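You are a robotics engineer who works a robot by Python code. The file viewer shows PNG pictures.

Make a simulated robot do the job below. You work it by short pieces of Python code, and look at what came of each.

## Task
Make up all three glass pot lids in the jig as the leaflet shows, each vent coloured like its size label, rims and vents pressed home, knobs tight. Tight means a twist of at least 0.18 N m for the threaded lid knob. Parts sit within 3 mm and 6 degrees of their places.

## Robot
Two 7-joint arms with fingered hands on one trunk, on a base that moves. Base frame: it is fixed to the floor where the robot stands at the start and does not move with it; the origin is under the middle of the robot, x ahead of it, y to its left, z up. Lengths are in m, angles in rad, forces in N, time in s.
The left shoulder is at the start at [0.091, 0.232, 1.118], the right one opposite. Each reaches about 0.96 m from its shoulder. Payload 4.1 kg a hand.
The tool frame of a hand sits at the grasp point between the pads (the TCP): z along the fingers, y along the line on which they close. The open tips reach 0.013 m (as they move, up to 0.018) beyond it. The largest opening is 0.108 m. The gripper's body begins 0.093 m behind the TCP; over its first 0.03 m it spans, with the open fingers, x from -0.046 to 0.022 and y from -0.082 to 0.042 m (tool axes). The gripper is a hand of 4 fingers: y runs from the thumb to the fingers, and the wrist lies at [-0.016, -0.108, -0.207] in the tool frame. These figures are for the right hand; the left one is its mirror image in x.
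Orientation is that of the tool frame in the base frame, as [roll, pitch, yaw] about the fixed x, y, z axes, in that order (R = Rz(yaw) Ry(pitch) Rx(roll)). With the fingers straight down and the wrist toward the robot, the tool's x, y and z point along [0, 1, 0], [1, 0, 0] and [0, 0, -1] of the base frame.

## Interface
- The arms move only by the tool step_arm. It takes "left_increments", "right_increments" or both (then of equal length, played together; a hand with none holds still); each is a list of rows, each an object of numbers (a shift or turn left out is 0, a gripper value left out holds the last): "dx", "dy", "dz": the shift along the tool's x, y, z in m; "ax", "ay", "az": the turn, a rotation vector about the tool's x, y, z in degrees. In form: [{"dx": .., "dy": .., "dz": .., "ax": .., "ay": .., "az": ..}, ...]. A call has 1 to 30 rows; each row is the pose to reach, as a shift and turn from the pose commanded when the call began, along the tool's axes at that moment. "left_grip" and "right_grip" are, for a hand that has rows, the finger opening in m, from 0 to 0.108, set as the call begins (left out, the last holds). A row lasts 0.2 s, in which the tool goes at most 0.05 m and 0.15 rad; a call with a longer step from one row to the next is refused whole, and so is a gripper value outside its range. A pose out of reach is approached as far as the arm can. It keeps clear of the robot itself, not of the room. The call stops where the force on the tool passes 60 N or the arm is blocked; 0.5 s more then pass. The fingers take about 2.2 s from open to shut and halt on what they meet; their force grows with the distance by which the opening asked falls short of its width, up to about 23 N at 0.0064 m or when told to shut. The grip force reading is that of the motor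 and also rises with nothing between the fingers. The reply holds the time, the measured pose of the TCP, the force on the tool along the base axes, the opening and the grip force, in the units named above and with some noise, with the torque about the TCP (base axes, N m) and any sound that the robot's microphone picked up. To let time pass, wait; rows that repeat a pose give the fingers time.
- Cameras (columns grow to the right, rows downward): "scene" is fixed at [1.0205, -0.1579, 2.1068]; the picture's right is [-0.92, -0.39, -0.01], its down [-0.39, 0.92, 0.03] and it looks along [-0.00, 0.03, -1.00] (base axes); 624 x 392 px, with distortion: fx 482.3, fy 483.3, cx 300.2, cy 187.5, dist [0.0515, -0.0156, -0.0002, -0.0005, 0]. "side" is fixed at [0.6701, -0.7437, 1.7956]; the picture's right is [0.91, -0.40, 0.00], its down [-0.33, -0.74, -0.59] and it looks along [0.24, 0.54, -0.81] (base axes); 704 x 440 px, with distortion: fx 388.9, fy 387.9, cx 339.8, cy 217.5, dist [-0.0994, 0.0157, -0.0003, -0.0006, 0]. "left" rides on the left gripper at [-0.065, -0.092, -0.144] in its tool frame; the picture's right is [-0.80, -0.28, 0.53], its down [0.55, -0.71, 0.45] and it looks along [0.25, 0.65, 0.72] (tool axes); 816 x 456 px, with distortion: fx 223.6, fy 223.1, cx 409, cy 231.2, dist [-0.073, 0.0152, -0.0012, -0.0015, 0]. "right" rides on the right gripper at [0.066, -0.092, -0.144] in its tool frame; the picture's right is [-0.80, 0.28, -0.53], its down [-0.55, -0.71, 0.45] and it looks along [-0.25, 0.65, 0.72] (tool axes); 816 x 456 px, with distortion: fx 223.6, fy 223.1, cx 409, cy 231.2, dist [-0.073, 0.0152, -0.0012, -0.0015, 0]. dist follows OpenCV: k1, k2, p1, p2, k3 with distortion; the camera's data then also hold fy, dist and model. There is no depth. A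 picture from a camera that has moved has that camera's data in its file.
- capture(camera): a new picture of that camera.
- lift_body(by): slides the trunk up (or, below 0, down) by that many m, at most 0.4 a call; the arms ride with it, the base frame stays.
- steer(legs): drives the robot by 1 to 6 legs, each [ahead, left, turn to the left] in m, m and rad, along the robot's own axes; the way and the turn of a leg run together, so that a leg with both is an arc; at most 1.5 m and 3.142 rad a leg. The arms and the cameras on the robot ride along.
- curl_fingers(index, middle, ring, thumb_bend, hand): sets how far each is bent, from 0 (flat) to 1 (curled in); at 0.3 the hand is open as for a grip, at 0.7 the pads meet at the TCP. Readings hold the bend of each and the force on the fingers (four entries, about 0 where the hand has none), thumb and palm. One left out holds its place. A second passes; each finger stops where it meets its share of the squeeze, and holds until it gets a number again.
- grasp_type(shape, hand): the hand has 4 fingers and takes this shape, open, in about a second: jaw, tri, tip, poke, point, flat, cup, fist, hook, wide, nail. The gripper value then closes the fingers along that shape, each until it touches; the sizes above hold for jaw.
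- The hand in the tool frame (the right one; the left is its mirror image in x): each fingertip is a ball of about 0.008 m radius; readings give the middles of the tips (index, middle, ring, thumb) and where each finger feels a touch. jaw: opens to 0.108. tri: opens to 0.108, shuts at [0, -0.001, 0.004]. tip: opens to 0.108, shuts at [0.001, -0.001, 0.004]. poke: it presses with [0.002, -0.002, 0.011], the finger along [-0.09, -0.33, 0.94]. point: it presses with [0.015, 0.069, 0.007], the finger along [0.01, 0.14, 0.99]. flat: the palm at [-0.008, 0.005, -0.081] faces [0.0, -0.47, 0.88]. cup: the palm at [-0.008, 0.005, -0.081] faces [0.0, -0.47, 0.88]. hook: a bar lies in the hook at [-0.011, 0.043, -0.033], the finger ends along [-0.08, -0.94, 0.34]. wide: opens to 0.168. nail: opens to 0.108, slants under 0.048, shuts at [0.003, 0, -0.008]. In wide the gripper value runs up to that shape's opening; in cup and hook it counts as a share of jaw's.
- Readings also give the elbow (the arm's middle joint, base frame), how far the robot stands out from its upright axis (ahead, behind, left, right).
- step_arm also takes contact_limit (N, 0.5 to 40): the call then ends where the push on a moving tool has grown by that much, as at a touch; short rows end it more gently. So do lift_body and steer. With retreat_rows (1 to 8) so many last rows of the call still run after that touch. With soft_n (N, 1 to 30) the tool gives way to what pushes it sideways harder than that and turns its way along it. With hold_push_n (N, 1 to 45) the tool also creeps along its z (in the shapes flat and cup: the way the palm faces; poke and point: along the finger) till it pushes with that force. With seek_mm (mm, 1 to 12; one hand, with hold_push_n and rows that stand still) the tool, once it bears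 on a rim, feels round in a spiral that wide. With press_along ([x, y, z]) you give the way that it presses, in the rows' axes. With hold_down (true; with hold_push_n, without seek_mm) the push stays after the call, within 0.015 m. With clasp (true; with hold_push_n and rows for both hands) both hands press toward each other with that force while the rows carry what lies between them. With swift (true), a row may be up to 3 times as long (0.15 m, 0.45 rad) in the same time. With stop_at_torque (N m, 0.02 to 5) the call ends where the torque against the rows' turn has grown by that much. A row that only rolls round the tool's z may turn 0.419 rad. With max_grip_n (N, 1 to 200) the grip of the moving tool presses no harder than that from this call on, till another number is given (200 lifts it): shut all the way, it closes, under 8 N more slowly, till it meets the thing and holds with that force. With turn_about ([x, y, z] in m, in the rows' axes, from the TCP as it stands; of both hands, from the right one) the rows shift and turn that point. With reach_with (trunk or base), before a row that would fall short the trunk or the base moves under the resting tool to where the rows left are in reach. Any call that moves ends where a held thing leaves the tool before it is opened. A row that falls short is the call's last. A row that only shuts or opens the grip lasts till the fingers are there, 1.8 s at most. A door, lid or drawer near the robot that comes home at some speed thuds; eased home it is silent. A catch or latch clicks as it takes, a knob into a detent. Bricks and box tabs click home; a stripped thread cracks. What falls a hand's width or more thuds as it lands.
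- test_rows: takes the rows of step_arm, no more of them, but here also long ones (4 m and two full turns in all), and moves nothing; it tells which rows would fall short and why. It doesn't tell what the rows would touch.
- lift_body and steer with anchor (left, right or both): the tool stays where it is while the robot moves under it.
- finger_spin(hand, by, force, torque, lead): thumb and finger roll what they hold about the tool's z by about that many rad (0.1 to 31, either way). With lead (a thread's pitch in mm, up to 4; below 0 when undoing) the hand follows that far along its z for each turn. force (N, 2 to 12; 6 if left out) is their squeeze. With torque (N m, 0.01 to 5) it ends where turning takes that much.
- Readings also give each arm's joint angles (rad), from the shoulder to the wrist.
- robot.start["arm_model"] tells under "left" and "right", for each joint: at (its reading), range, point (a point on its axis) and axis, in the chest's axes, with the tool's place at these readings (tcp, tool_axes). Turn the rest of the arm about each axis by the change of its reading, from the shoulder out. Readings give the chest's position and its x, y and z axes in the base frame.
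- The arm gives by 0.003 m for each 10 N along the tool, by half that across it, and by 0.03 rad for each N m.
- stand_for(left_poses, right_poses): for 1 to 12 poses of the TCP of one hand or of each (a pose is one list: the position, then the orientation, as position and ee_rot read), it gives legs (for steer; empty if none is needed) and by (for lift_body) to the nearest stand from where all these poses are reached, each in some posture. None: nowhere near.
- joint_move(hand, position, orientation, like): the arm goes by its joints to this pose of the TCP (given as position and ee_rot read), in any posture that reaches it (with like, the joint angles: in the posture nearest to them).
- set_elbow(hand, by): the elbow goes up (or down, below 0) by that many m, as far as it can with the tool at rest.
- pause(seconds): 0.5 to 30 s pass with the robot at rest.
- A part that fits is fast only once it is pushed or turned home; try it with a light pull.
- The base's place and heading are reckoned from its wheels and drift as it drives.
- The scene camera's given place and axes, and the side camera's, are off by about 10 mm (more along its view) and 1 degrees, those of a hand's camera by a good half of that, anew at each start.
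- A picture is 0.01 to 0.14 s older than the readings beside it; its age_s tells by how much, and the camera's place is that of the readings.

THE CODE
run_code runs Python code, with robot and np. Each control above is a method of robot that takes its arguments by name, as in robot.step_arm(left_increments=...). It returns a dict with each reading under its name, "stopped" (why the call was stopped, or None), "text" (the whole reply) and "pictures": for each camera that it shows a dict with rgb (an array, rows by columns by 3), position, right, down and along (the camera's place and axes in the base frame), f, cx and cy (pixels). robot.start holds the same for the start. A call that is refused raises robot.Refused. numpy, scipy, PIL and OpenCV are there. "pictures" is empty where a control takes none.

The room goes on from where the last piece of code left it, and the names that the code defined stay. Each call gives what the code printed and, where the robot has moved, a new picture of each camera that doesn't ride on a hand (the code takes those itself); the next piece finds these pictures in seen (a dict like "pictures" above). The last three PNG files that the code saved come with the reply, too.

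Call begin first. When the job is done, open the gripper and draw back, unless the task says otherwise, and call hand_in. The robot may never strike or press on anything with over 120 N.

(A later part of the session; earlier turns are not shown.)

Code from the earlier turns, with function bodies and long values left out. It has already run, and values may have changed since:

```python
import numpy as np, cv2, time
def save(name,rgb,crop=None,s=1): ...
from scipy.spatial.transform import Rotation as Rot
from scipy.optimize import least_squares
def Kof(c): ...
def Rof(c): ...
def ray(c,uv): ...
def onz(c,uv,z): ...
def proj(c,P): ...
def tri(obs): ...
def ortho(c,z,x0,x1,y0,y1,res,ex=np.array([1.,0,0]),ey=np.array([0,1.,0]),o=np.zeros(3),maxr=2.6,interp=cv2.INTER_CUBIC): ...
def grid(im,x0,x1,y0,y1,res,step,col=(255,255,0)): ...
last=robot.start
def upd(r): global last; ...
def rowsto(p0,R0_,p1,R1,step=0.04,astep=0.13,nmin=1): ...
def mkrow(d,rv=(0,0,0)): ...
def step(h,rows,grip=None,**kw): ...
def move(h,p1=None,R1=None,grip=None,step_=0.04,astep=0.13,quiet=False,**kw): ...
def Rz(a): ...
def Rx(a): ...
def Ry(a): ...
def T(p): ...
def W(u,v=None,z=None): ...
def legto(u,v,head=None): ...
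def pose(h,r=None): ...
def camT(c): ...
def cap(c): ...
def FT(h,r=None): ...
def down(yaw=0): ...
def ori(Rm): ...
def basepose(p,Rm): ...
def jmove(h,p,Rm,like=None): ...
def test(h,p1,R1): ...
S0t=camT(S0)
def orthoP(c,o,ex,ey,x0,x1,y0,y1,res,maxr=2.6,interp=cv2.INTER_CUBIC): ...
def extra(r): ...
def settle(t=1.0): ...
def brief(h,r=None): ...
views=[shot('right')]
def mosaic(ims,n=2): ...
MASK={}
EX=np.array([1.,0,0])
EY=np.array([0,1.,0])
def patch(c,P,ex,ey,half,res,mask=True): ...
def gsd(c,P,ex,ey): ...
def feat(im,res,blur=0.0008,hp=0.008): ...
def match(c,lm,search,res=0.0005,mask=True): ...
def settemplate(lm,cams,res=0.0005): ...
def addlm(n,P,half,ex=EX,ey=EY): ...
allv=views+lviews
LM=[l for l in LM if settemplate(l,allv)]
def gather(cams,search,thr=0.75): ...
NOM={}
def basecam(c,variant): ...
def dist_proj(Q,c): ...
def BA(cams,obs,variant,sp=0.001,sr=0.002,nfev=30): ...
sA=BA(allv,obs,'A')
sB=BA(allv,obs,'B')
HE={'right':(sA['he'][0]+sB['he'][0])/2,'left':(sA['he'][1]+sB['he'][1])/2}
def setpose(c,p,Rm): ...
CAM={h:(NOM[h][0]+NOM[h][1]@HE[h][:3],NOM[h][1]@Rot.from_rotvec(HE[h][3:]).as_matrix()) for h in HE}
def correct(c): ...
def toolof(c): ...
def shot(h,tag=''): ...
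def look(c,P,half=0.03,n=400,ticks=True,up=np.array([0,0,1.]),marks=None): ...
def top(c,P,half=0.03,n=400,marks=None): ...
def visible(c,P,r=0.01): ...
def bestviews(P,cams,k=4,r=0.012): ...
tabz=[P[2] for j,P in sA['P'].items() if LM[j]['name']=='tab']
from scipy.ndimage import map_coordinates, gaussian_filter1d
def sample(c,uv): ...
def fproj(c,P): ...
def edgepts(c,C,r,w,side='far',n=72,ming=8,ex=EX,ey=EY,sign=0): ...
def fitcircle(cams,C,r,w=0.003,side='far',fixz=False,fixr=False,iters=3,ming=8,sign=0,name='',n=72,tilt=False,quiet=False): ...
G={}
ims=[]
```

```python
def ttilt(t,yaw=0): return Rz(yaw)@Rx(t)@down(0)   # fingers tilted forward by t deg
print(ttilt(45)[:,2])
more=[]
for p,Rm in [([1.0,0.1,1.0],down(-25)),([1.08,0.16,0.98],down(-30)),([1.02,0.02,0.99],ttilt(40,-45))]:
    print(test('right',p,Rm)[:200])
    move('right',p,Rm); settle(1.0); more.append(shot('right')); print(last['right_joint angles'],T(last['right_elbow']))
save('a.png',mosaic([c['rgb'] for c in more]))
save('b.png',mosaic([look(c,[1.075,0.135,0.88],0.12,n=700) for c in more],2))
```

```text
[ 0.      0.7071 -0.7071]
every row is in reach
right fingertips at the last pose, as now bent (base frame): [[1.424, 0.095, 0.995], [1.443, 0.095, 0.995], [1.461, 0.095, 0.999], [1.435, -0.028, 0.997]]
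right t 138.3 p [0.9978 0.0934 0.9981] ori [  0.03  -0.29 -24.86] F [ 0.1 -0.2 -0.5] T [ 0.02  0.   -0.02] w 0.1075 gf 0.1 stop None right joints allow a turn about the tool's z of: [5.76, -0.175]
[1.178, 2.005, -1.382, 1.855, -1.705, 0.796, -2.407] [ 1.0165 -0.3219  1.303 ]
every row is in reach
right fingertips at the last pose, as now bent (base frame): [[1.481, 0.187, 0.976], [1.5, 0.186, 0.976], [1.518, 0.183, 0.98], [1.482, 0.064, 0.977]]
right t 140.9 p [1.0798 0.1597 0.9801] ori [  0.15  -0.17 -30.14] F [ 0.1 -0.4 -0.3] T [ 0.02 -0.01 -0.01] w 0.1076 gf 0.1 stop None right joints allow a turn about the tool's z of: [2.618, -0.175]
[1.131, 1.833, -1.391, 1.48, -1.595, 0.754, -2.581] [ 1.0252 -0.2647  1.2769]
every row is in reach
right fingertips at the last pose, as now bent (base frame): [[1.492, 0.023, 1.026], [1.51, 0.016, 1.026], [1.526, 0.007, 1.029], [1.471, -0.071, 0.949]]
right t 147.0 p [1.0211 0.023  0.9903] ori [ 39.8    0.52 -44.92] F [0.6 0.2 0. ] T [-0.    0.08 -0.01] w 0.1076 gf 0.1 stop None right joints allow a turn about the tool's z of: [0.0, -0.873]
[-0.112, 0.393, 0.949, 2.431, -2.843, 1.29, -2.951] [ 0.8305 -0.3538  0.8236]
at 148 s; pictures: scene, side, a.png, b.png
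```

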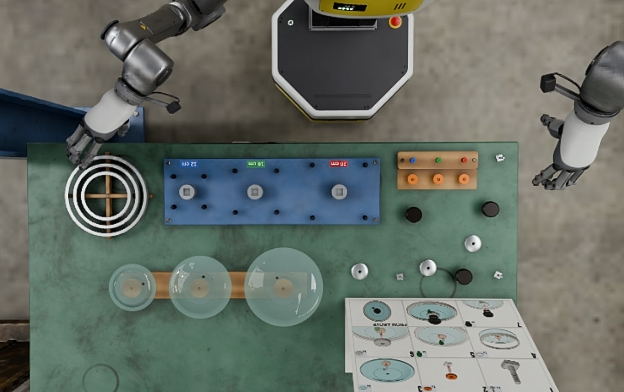

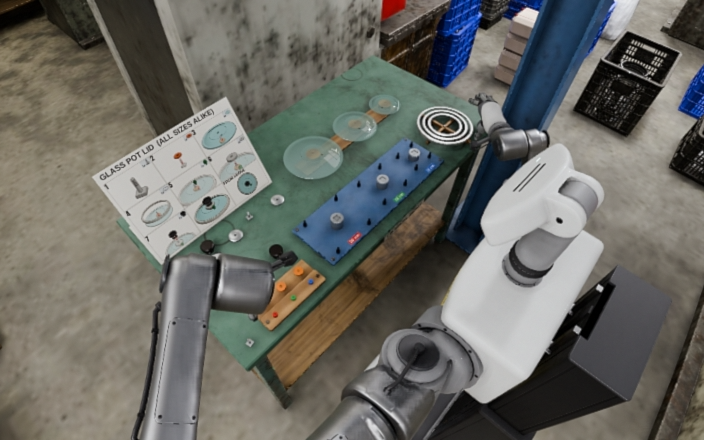

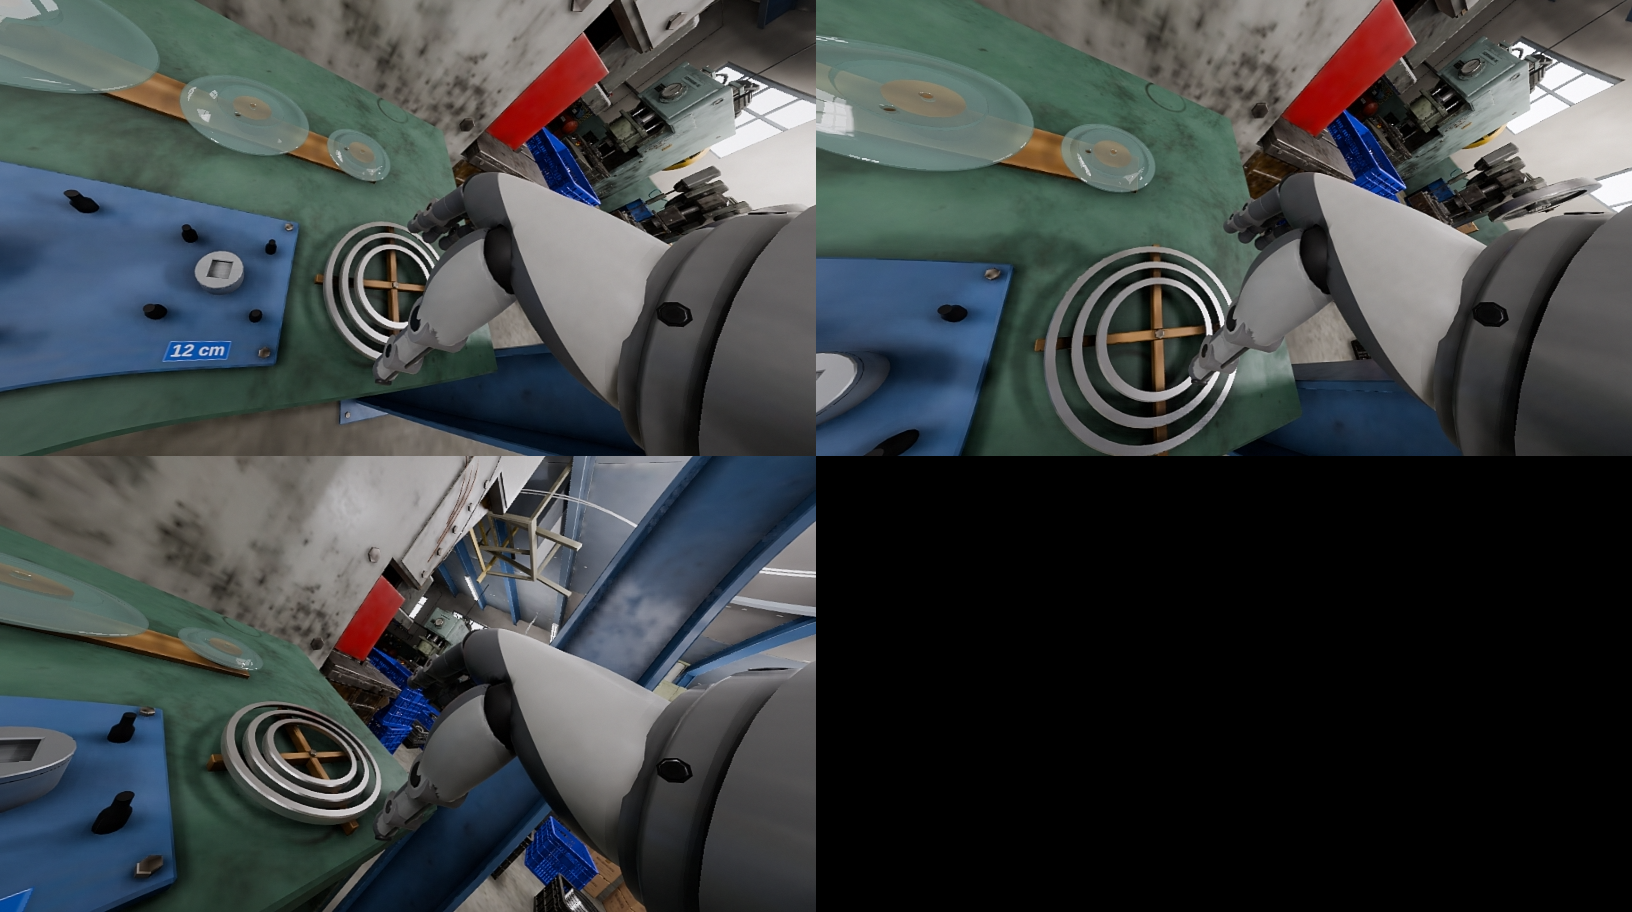

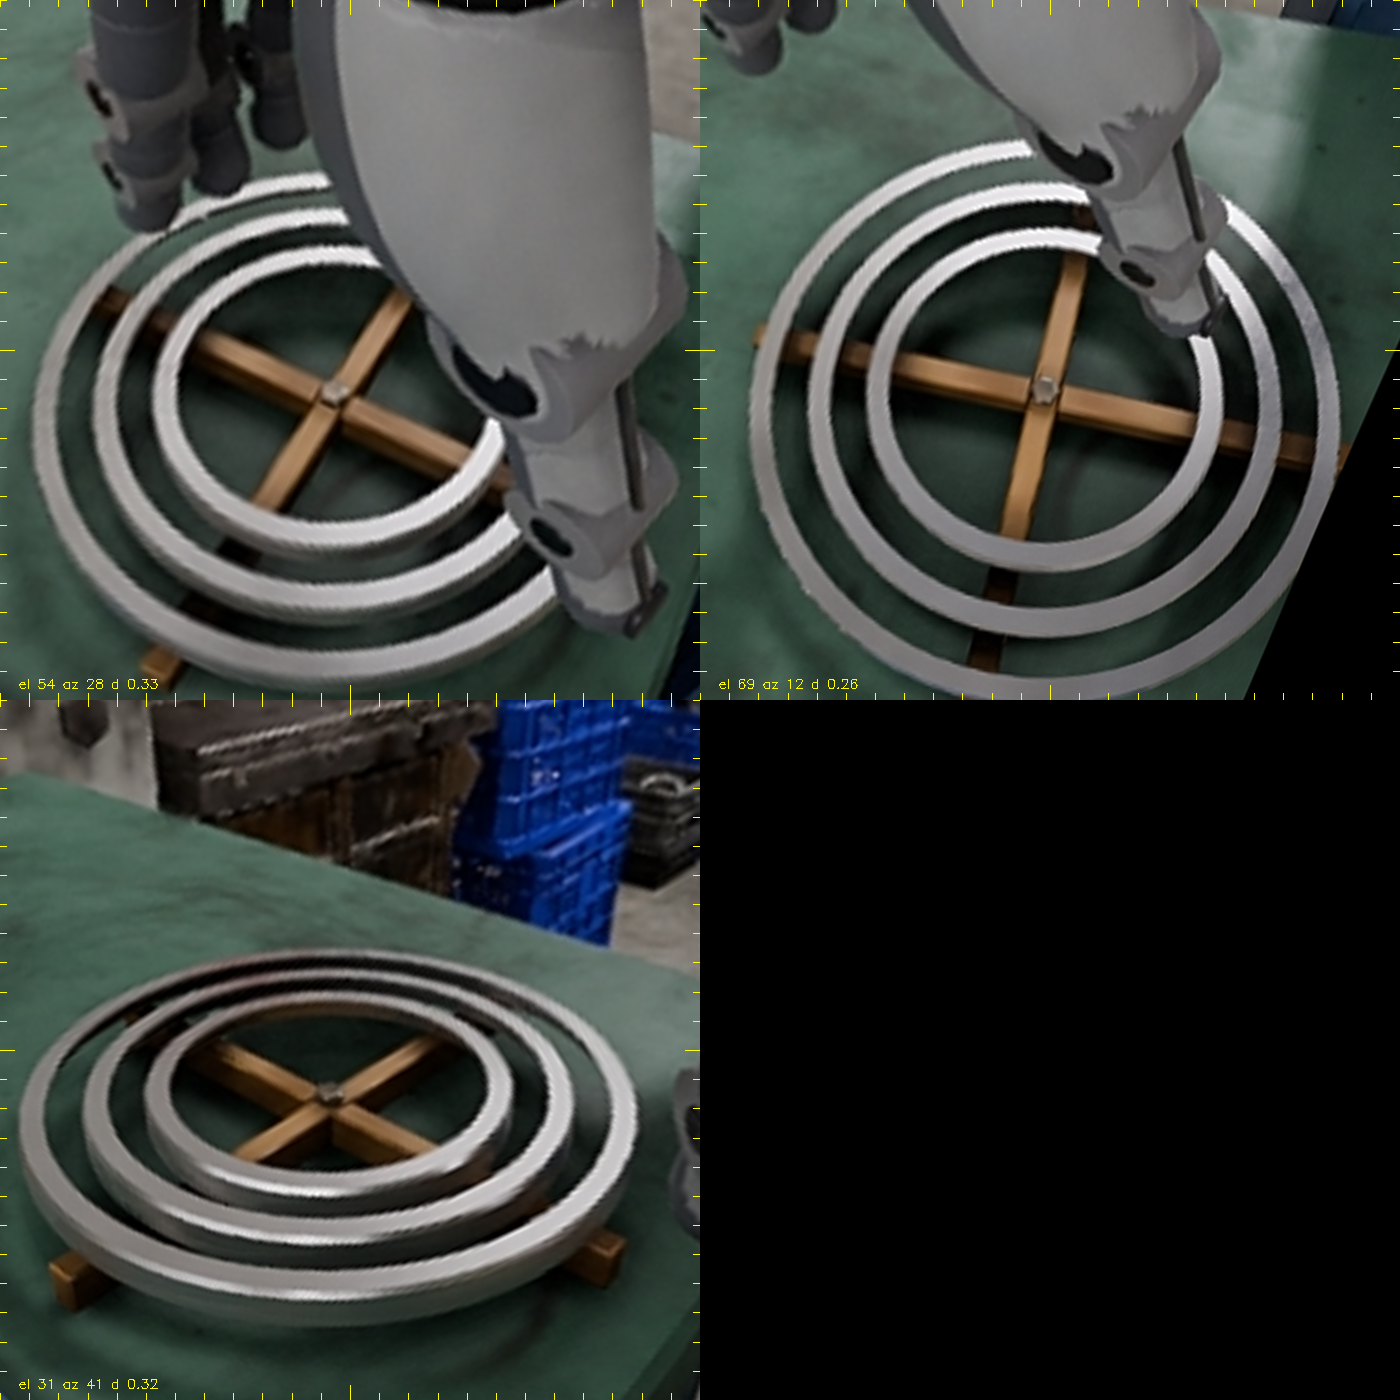

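```python
for p,Rm in [([0.92,0.10,0.975],ttilt(50,-20)),([0.80,0.16,0.985],ttilt(55,-5))]:
    print(test('right',p,Rm)[:200])
    move('right',p,Rm); settle(1.0); more.append(shot('right')); print(last['right_joint angles'],T(last['right_elbow']))
save('a.png',mosaic([c['rgb'] for c in more[-2:]],1),s=1.5)
save('b.png',mosaic([look(more[-2],[0.86,0.128,0.875],0.07,n=700),look(more[-1],[0.69,0.13,0.875],0.09,n=700),look(more[-1],[0.622,0.37,0.88],0.11,n=700),look(more[-2],[0.83,0.368,0.88],0.11,n=700)],2))
cs=views+more
for n,r_ in (('rim20',0.102),('rim16',0.082),('rim12',0.062)):
    P=[1.07,0.131,0.872]; G[n]=fitcircle(more[:3]+[views[0],views[1],views[2]],P,r_,0.005,name=n,iters=5,n=144,sign=-1)
G['g12']=fitcircle(more+views[:3],[1.007,0.366,0.8785],0.059,0.005,name='g12',iters=5,ming=4,n=144)
G['k2']=fitcircle(bestviews([0.163,0.352,0.876],allv,10,0.024),[0.163,0.352,0.876],0.0198,0.003,name='k2',iters=4,sign=1,fixr=True)
```

```text
every row is in reach
right fingertips at the last pose, as now bent (base frame): [[1.348, 0.046, 1.018], [1.367, 0.048, 1.019], [1.385, 0.046, 1.022], [1.368, -0.033, 0.926]]
right t 149.2 p [0.9205 0.098  0.9737] ori [ 50.    -0.57 -20.27] F [ 0.8  0.4 -0.3] T [ 0.   -0.02  0.02] w 0.1076 gf 0.1 stop None right joints allow a turn about the tool's z of: [0.349, -1.047]
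[-0.288, 0.548, 0.623, 2.342, -2.714, 0.768, -2.84] [ 0.8734 -0.4125  0.8547]
every row is in reach
right fingertips at the last pose, as now bent (base frame): [[1.203, 0.047, 1.032], [1.221, 0.053, 1.033], [1.239, 0.056, 1.035], [1.24, -0.016, 0.933]]
right t 151.5 p [0.7993 0.1611 0.9817] ori [55.1   0.11 -4.8 ] F [ 0.2 -0.3  0.4] T [-0.02 -0.   -0.02] w 0.1076 gf 0.1 stop None right joints allow a turn about the tool's z of: [0.524, -1.222]
[-0.148, 0.555, 0.367, 2.32, -2.73, 0.648, -2.871] [ 0.8708 -0.3555  0.8464]
rim20 [1.0681 0.1362 0.8748] r 0.0978 views 6 n 325 med 0.29 mm tilt 
rim16 [1.0679 0.1353 0.8753] r 0.0779 views 6 n 319 med 0.27 mm tilt 
rim12 [1.0679 0.1356 0.8755] r 0.0576 views 6 n 283 med 0.28 mm tilt 
g12 [1.002  0.3646 0.8798] r 0.0586 views 6 n 375 med 0.16 mm tilt 
k2 [0.1696 0.3479 0.8775] r 0.0198 views 10 n 290 med 0.15 mm tilt
at 153 s; pictures: scene, side, a.png, b.png
```

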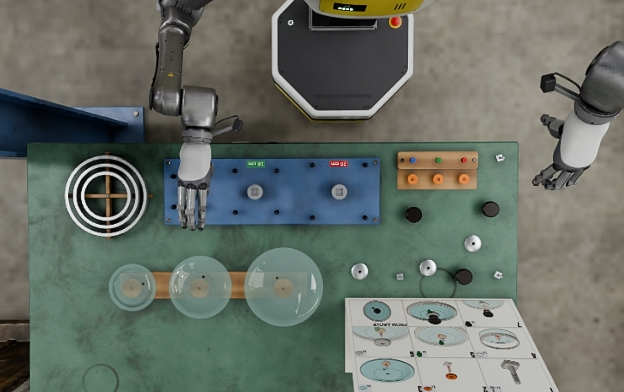

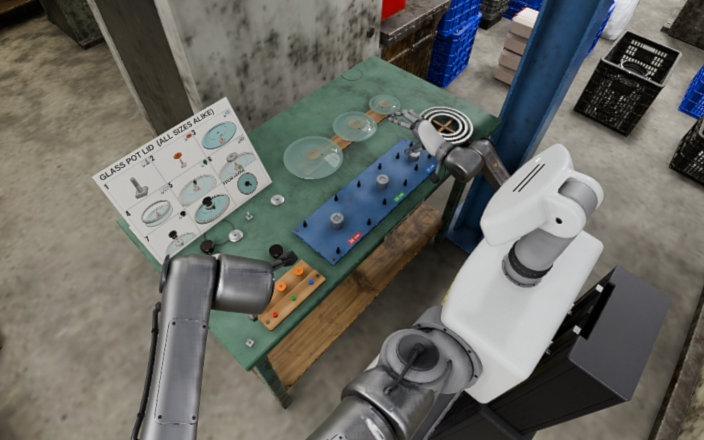

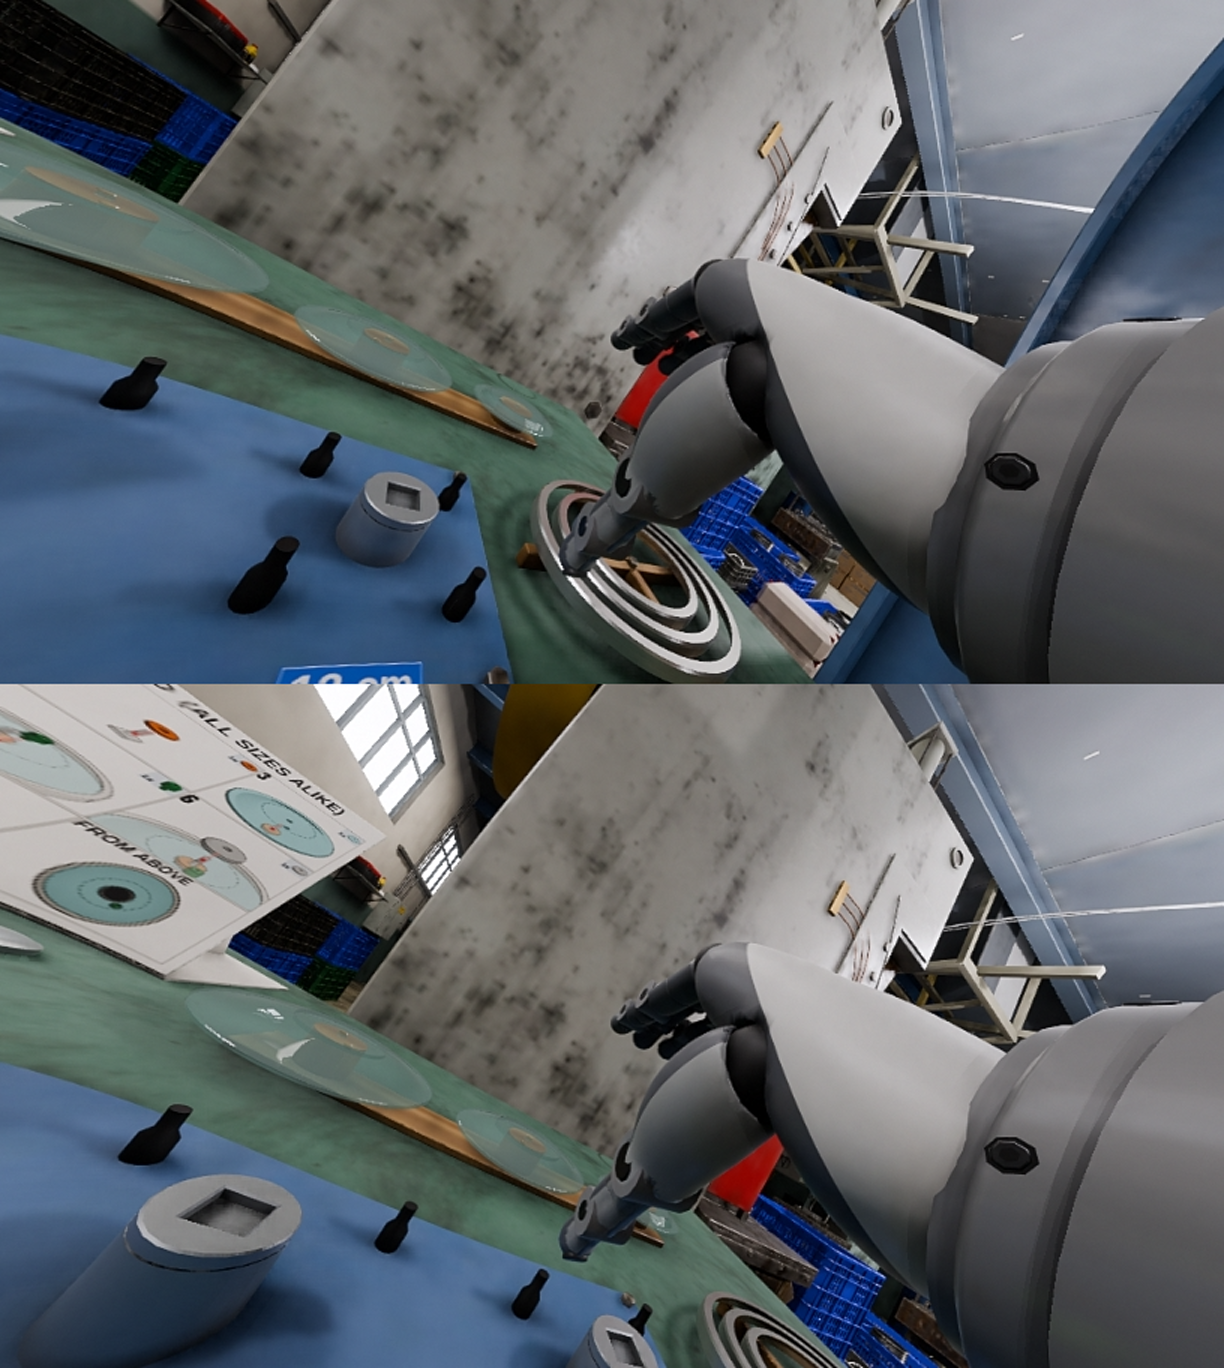

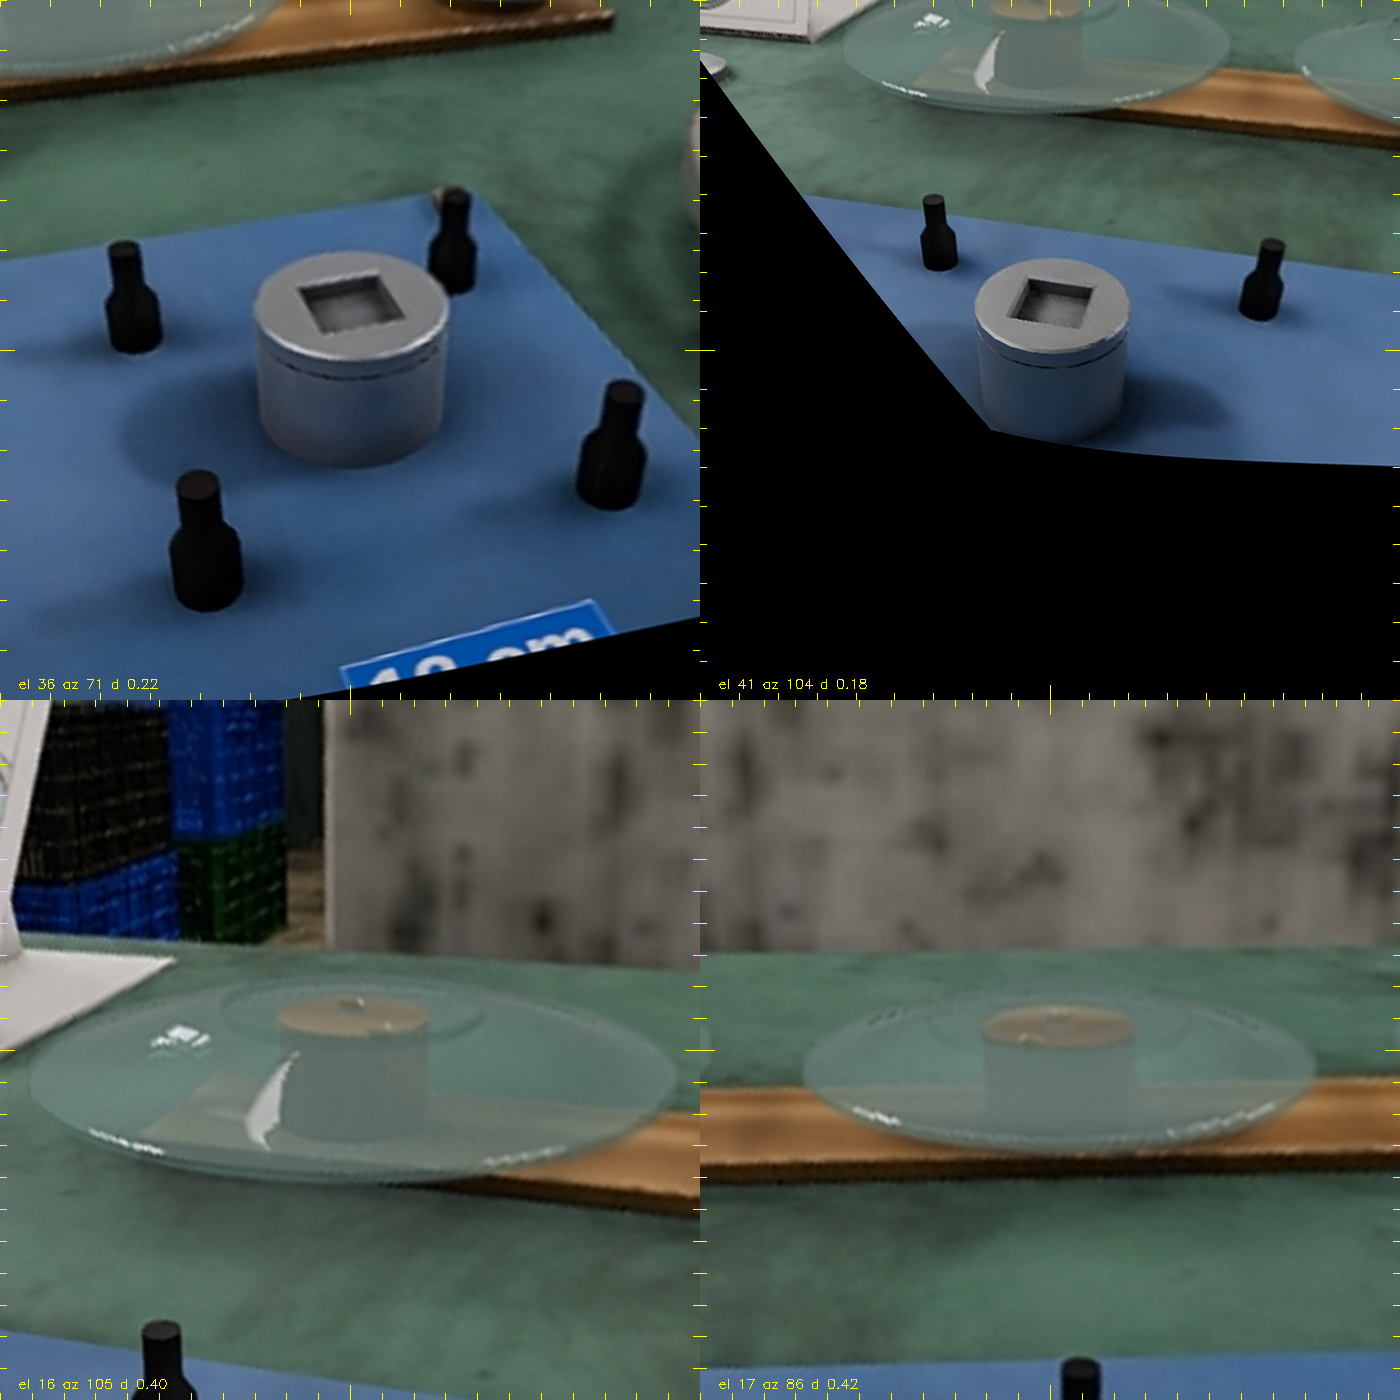

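```python
move('right',[0.80,0.10,1.10],ttilt(45,-5))
QR=[1.45,1.4,-1.1,1.9,-1.8,1.3,-2.2]
jmove('right',[0.75,0.12,1.10],down(0),like=QR); print(last['right_joint angles'],T(last['right_elbow']))
move('left',[0.40,0.14,1.10],down(0))
def shape(h,s): return upd(robot.grasp_type(shape=s,hand=h))
def grip(h,w,n=1,**kw): return step(h,[mkrow((0,0,0))]*n,w,**kw)
TIPS={};ims=[]
for s,ws in (('tip',(0.06,0.045,0.03,0.015,0.006,0.0)),('nail',(0.06,0.045,0.03,0.015,0.006)),('tri',(0.06,0.04,0.025)),('wide',(0.168,0.15,0.125,0.1))):
    shape('left',s)
    for w in ws:
        r=grip('left',w,3); TIPS[s,w]=np.array(r['left_fingertips']); print(s,w,r['left_gripper_width'],r['left_fingertips'],r['left_bend'])
        if (s,w) in(('tip',0.03),('tip',0.006),('nail',0.03),('nail',0.006),('tri',0.04),('wide',0.168)):
            c=shot('right'); cl=shot('left'); p,Rm=pose('left')
            ims.append(look(c,p+[0,0,0.02],0.1 if s=='wide' else 0.06,marks=p+TIPS[s,w]@Rm.T)); ims.append(look(cl,p,0.1 if s=='wide' else 0.06,marks=p+TIPS[s,w]@Rm.T))
save('a.png',mosaic(ims,4))
```

```text
right t 153.8 p [0.7984 0.112  1.0835] ori [46.33  0.23 -4.97] F [-0.4 -0.3  0.2] T [ 0.01  0.01 -0.02] w 0.1076 gf 0.0 stop None right hand out of reach, approached as far as the arm can: row 4 (row 4: joint 4 at its end (1 is at the shoulder); short by 0.023 m and 0.035 rad) right joints allow a turn about the tool's z of: [0.0, -0.698]
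right t 157.1 p [0.7502 0.1206 1.0989] ori [-0.09 -0.11  0.13] F [-0.4 -0.7 -0.3] T [-0.01  0.   -0.03] w 0.1076 gf 0.1 stop None
[1.323, 1.691, -0.972, 2.096, -1.655, 1.229, -2.335] [ 1.0141 -0.2116  1.2833]
left t 159.9 p [0.402  0.144  1.1017] ori [ 0.09 -0.23 -0.16] F [-0.1  0.3 -0.2] T [-0.01  0.05 -0.02] w 0.1075 gf 0.1 stop None left joints allow a turn about the tool's z of: [1.047, -5.411]
tip 0.06 0.0602 [[-0.0004, 0.0382, 0.0042], [0.0101, -0.004, -0.0508], [0.0269, -0.0086, -0.0598], [0.0038, -0.0382, 0.0027]] [0.47, 0.93, 0.95, 0.48]
tip 0.045 0.0458 [[-0.0006, 0.0302, 0.004], [0.0093, -0.0037, -0.0517], [0.0269, -0.0086, -0.0598], [0.0032, -0.0304, 0.0032]] [0.53, 0.93, 0.95, 0.53]
tip 0.03 0.0303 [[0.0002, 0.0223, 0.0038], [0.0089, -0.0048, -0.0505], [0.0269, -0.0086, -0.0598], [0.0009, -0.0226, 0.0023]] [0.59, 0.93, 0.95, 0.59]
tip 0.015 0.0139 [[-0.0002, 0.0148, 0.0043], [0.0089, -0.0048, -0.0505], [0.0269, -0.0086, -0.0598], [-0.0004, -0.0163, 0.0027]] [0.64, 0.93, 0.95, 0.65]
tip 0.006 0.0058 [[-0.001, 0.0104, 0.0045], [0.0098, -0.0033, -0.0516], [0.0263, -0.0081, -0.0594], [-0.0001, -0.0118, 0.0035]] [0.67, 0.93, 0.95, 0.68]
tip 0.0 0.0 [[-0.0026, 0.0043, 0.0044], [0.0087, -0.0038, -0.059], [0.0269, -0.007, -0.0661], [-0.0027, -0.0051, 0.0028]] [0.7, 0.97, 0.99, 0.7]
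nail 0.06 0.0595 [[0.0006, 0.0371, -0.0013], [0.0087, -0.0042, -0.0516], [0.0271, -0.0079, -0.0602], [0.0035, -0.0382, -0.0033]] [0.5, 0.93, 0.95, 0.37]
nail 0.045 0.045 [[-0.0014, 0.0289, -0.0073], [0.0087, -0.0042, -0.0516], [0.0271, -0.0079, -0.0602], [0.0019, -0.031, -0.0089]] [0.6, 0.93, 0.95, 0.3]
nail 0.03 0.0298 [[-0.0009, 0.0225, -0.0072], [0.0087, -0.0042, -0.0516], [0.0274, -0.0074, -0.0591], [-0.0002, -0.0233, -0.0097]] [0.67, 0.93, 0.95, 0.3]
nail 0.015 0.0142 [[-0.0019, 0.0147, -0.0084], [0.0087, -0.0042, -0.0516], [0.0271, -0.0077, -0.0599], [-0.0007, -0.0155, -0.0099]] [0.72, 0.93, 0.95, 0.3]
nail 0.006 0.0057 [[-0.0034, 0.0114, -0.007], [0.0087, -0.0042, -0.0516], [0.0271, -0.0077, -0.0599], [-0.002, -0.0123, -0.0081]] [0.73, 0.93, 0.95, 0.3]
tri 0.06 0.0595 [[-0.0086, 0.0369, 0.0037], [0.0082, 0.0362, 0.0042], [0.0279, -0.0084, -0.06], [0.0038, -0.0371, 0.003]] [0.48, 0.48, 0.95, 0.48]
tri 0.04 0.0414 [[-0.0095, 0.0281, 0.004], [0.0095, 0.0271, 0.0042], [0.0273, -0.0079, -0.06], [0.0021, -0.0284, 0.0028]] [0.55, 0.55, 0.95, 0.54]
tri 0.025 0.0252 [[-0.0088, 0.02, 0.0044], [0.0096, 0.0196, 0.0039], [0.0271, -0.0081, -0.0591], [0.0006, -0.0209, 0.0035]] [0.61, 0.61, 0.95, 0.61]
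wide 0.168 0.1682 [[-0.0088, 0.0903, -0.0194], [0.0095, 0.0921, -0.0192], [0.0281, 0.0922, -0.0228], [0.0105, -0.0902, -0.0162]] [0.12, 0.14, 0.11, 0.0]
wide 0.15 0.1498 [[-0.0078, 0.0821, -0.0111], [0.011, 0.0837, -0.0103], [0.028, 0.0824, -0.0155], [0.0091, -0.0818, -0.0113]] [0.19, 0.19, 0.17, 0.0]
wide 0.125 0.124 [[-0.0097, 0.0695, -0.0005], [0.0096, 0.0699, 0.0004], [0.028, 0.071, -0.0045], [0.0077, -0.0694, -0.0036]] [0.27, 0.26, 0.25, 0.08]
wide 0.1 0.103 [[-0.0087, 0.0559, 0.0048], [0.0095, 0.0569, 0.0042], [0.0268, 0.0581, 0.0004], [0.0062, -0.0553, 0.0031]] [0.32, 0.33, 0.33, 0.32]
at 192 s; pictures: scene, side, a.png
```

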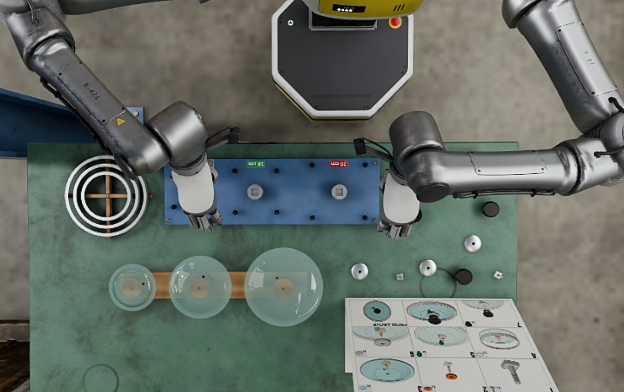

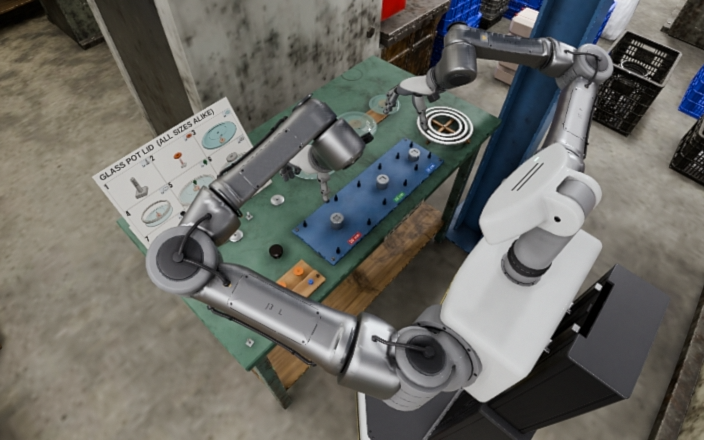

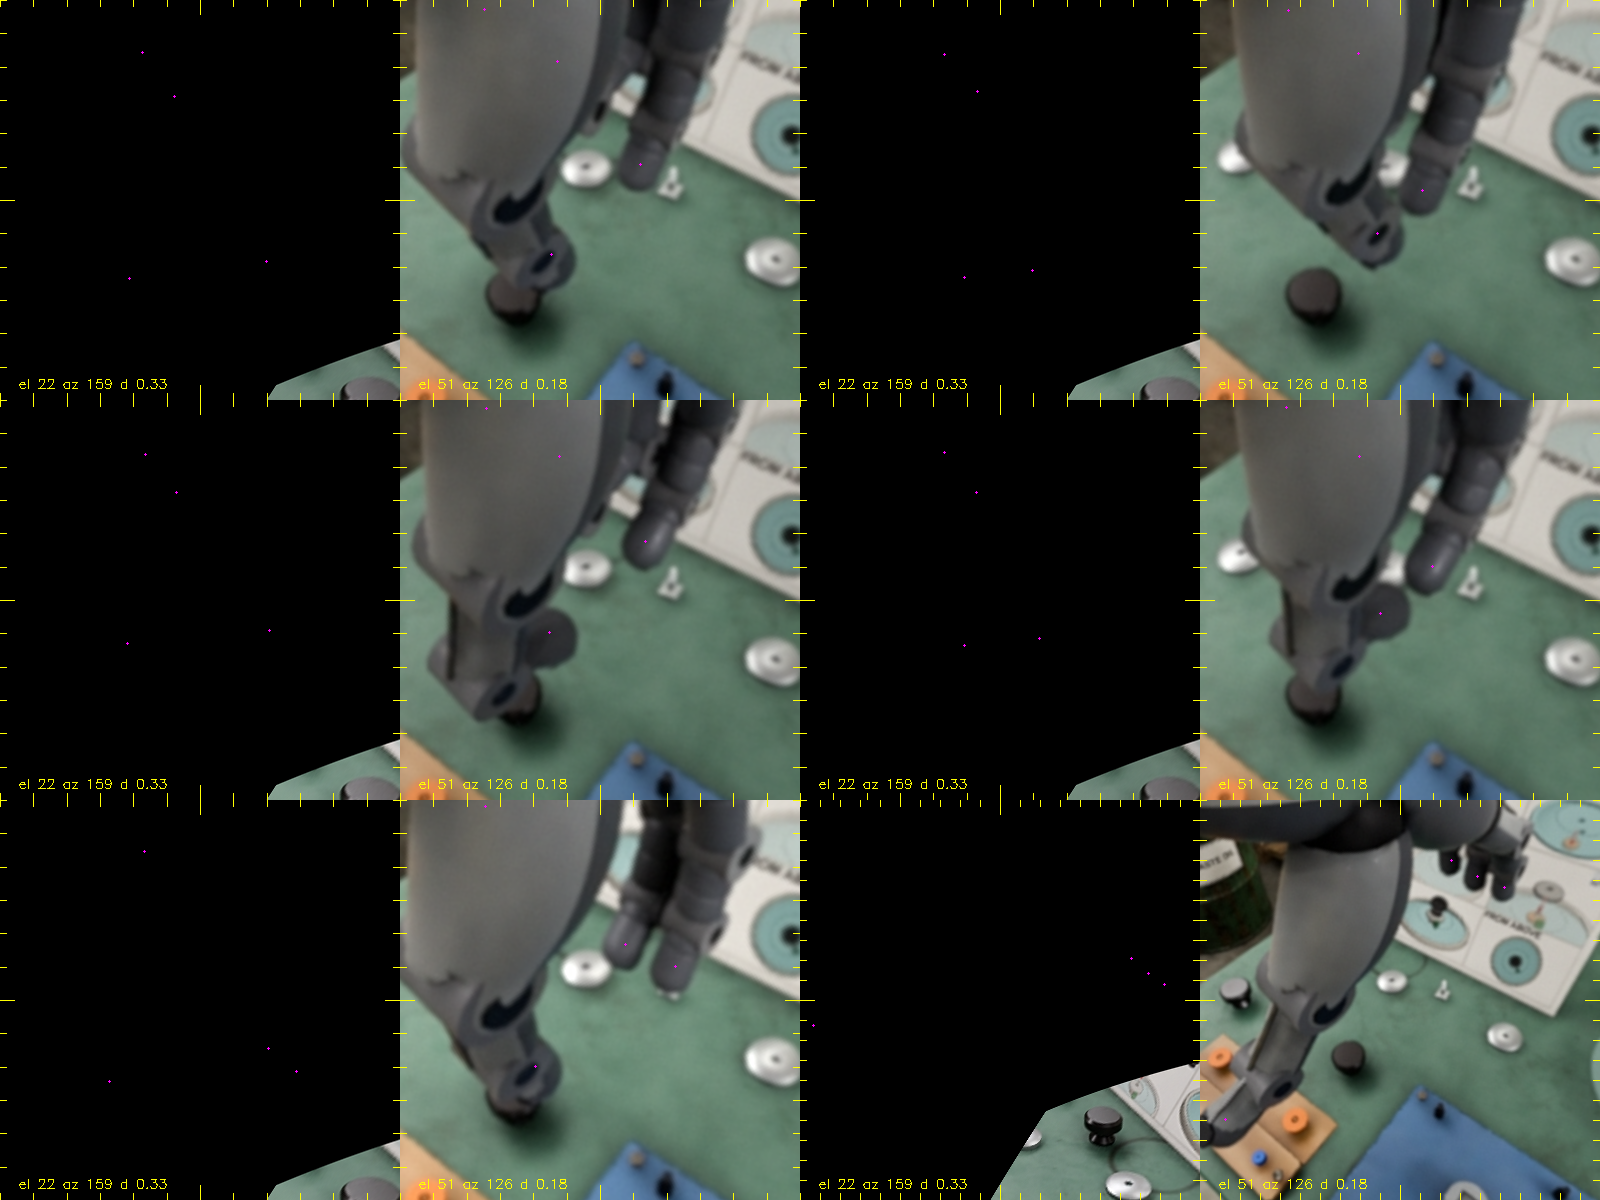

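```python
allv2=allv+more
ims=[]
for P in ([0.0735,0.0545,0.854],[0.079,0.348,0.854],[0.324,0.353,0.854]):
    for c in bestviews(P,allv2,4,0.015): ims.append(top(c,P,0.025))
    while len(ims)%4: ims.append(ims[0]*0)
for n in('20','16','12'):
    ims.append(top(bestviews(G['post'+n][0],allv2,1,0.02)[0],G['post'+n][0],0.025))
save('a.png',mosaic(ims,4))
```

```text
at 192 s; pictures: a.png
```

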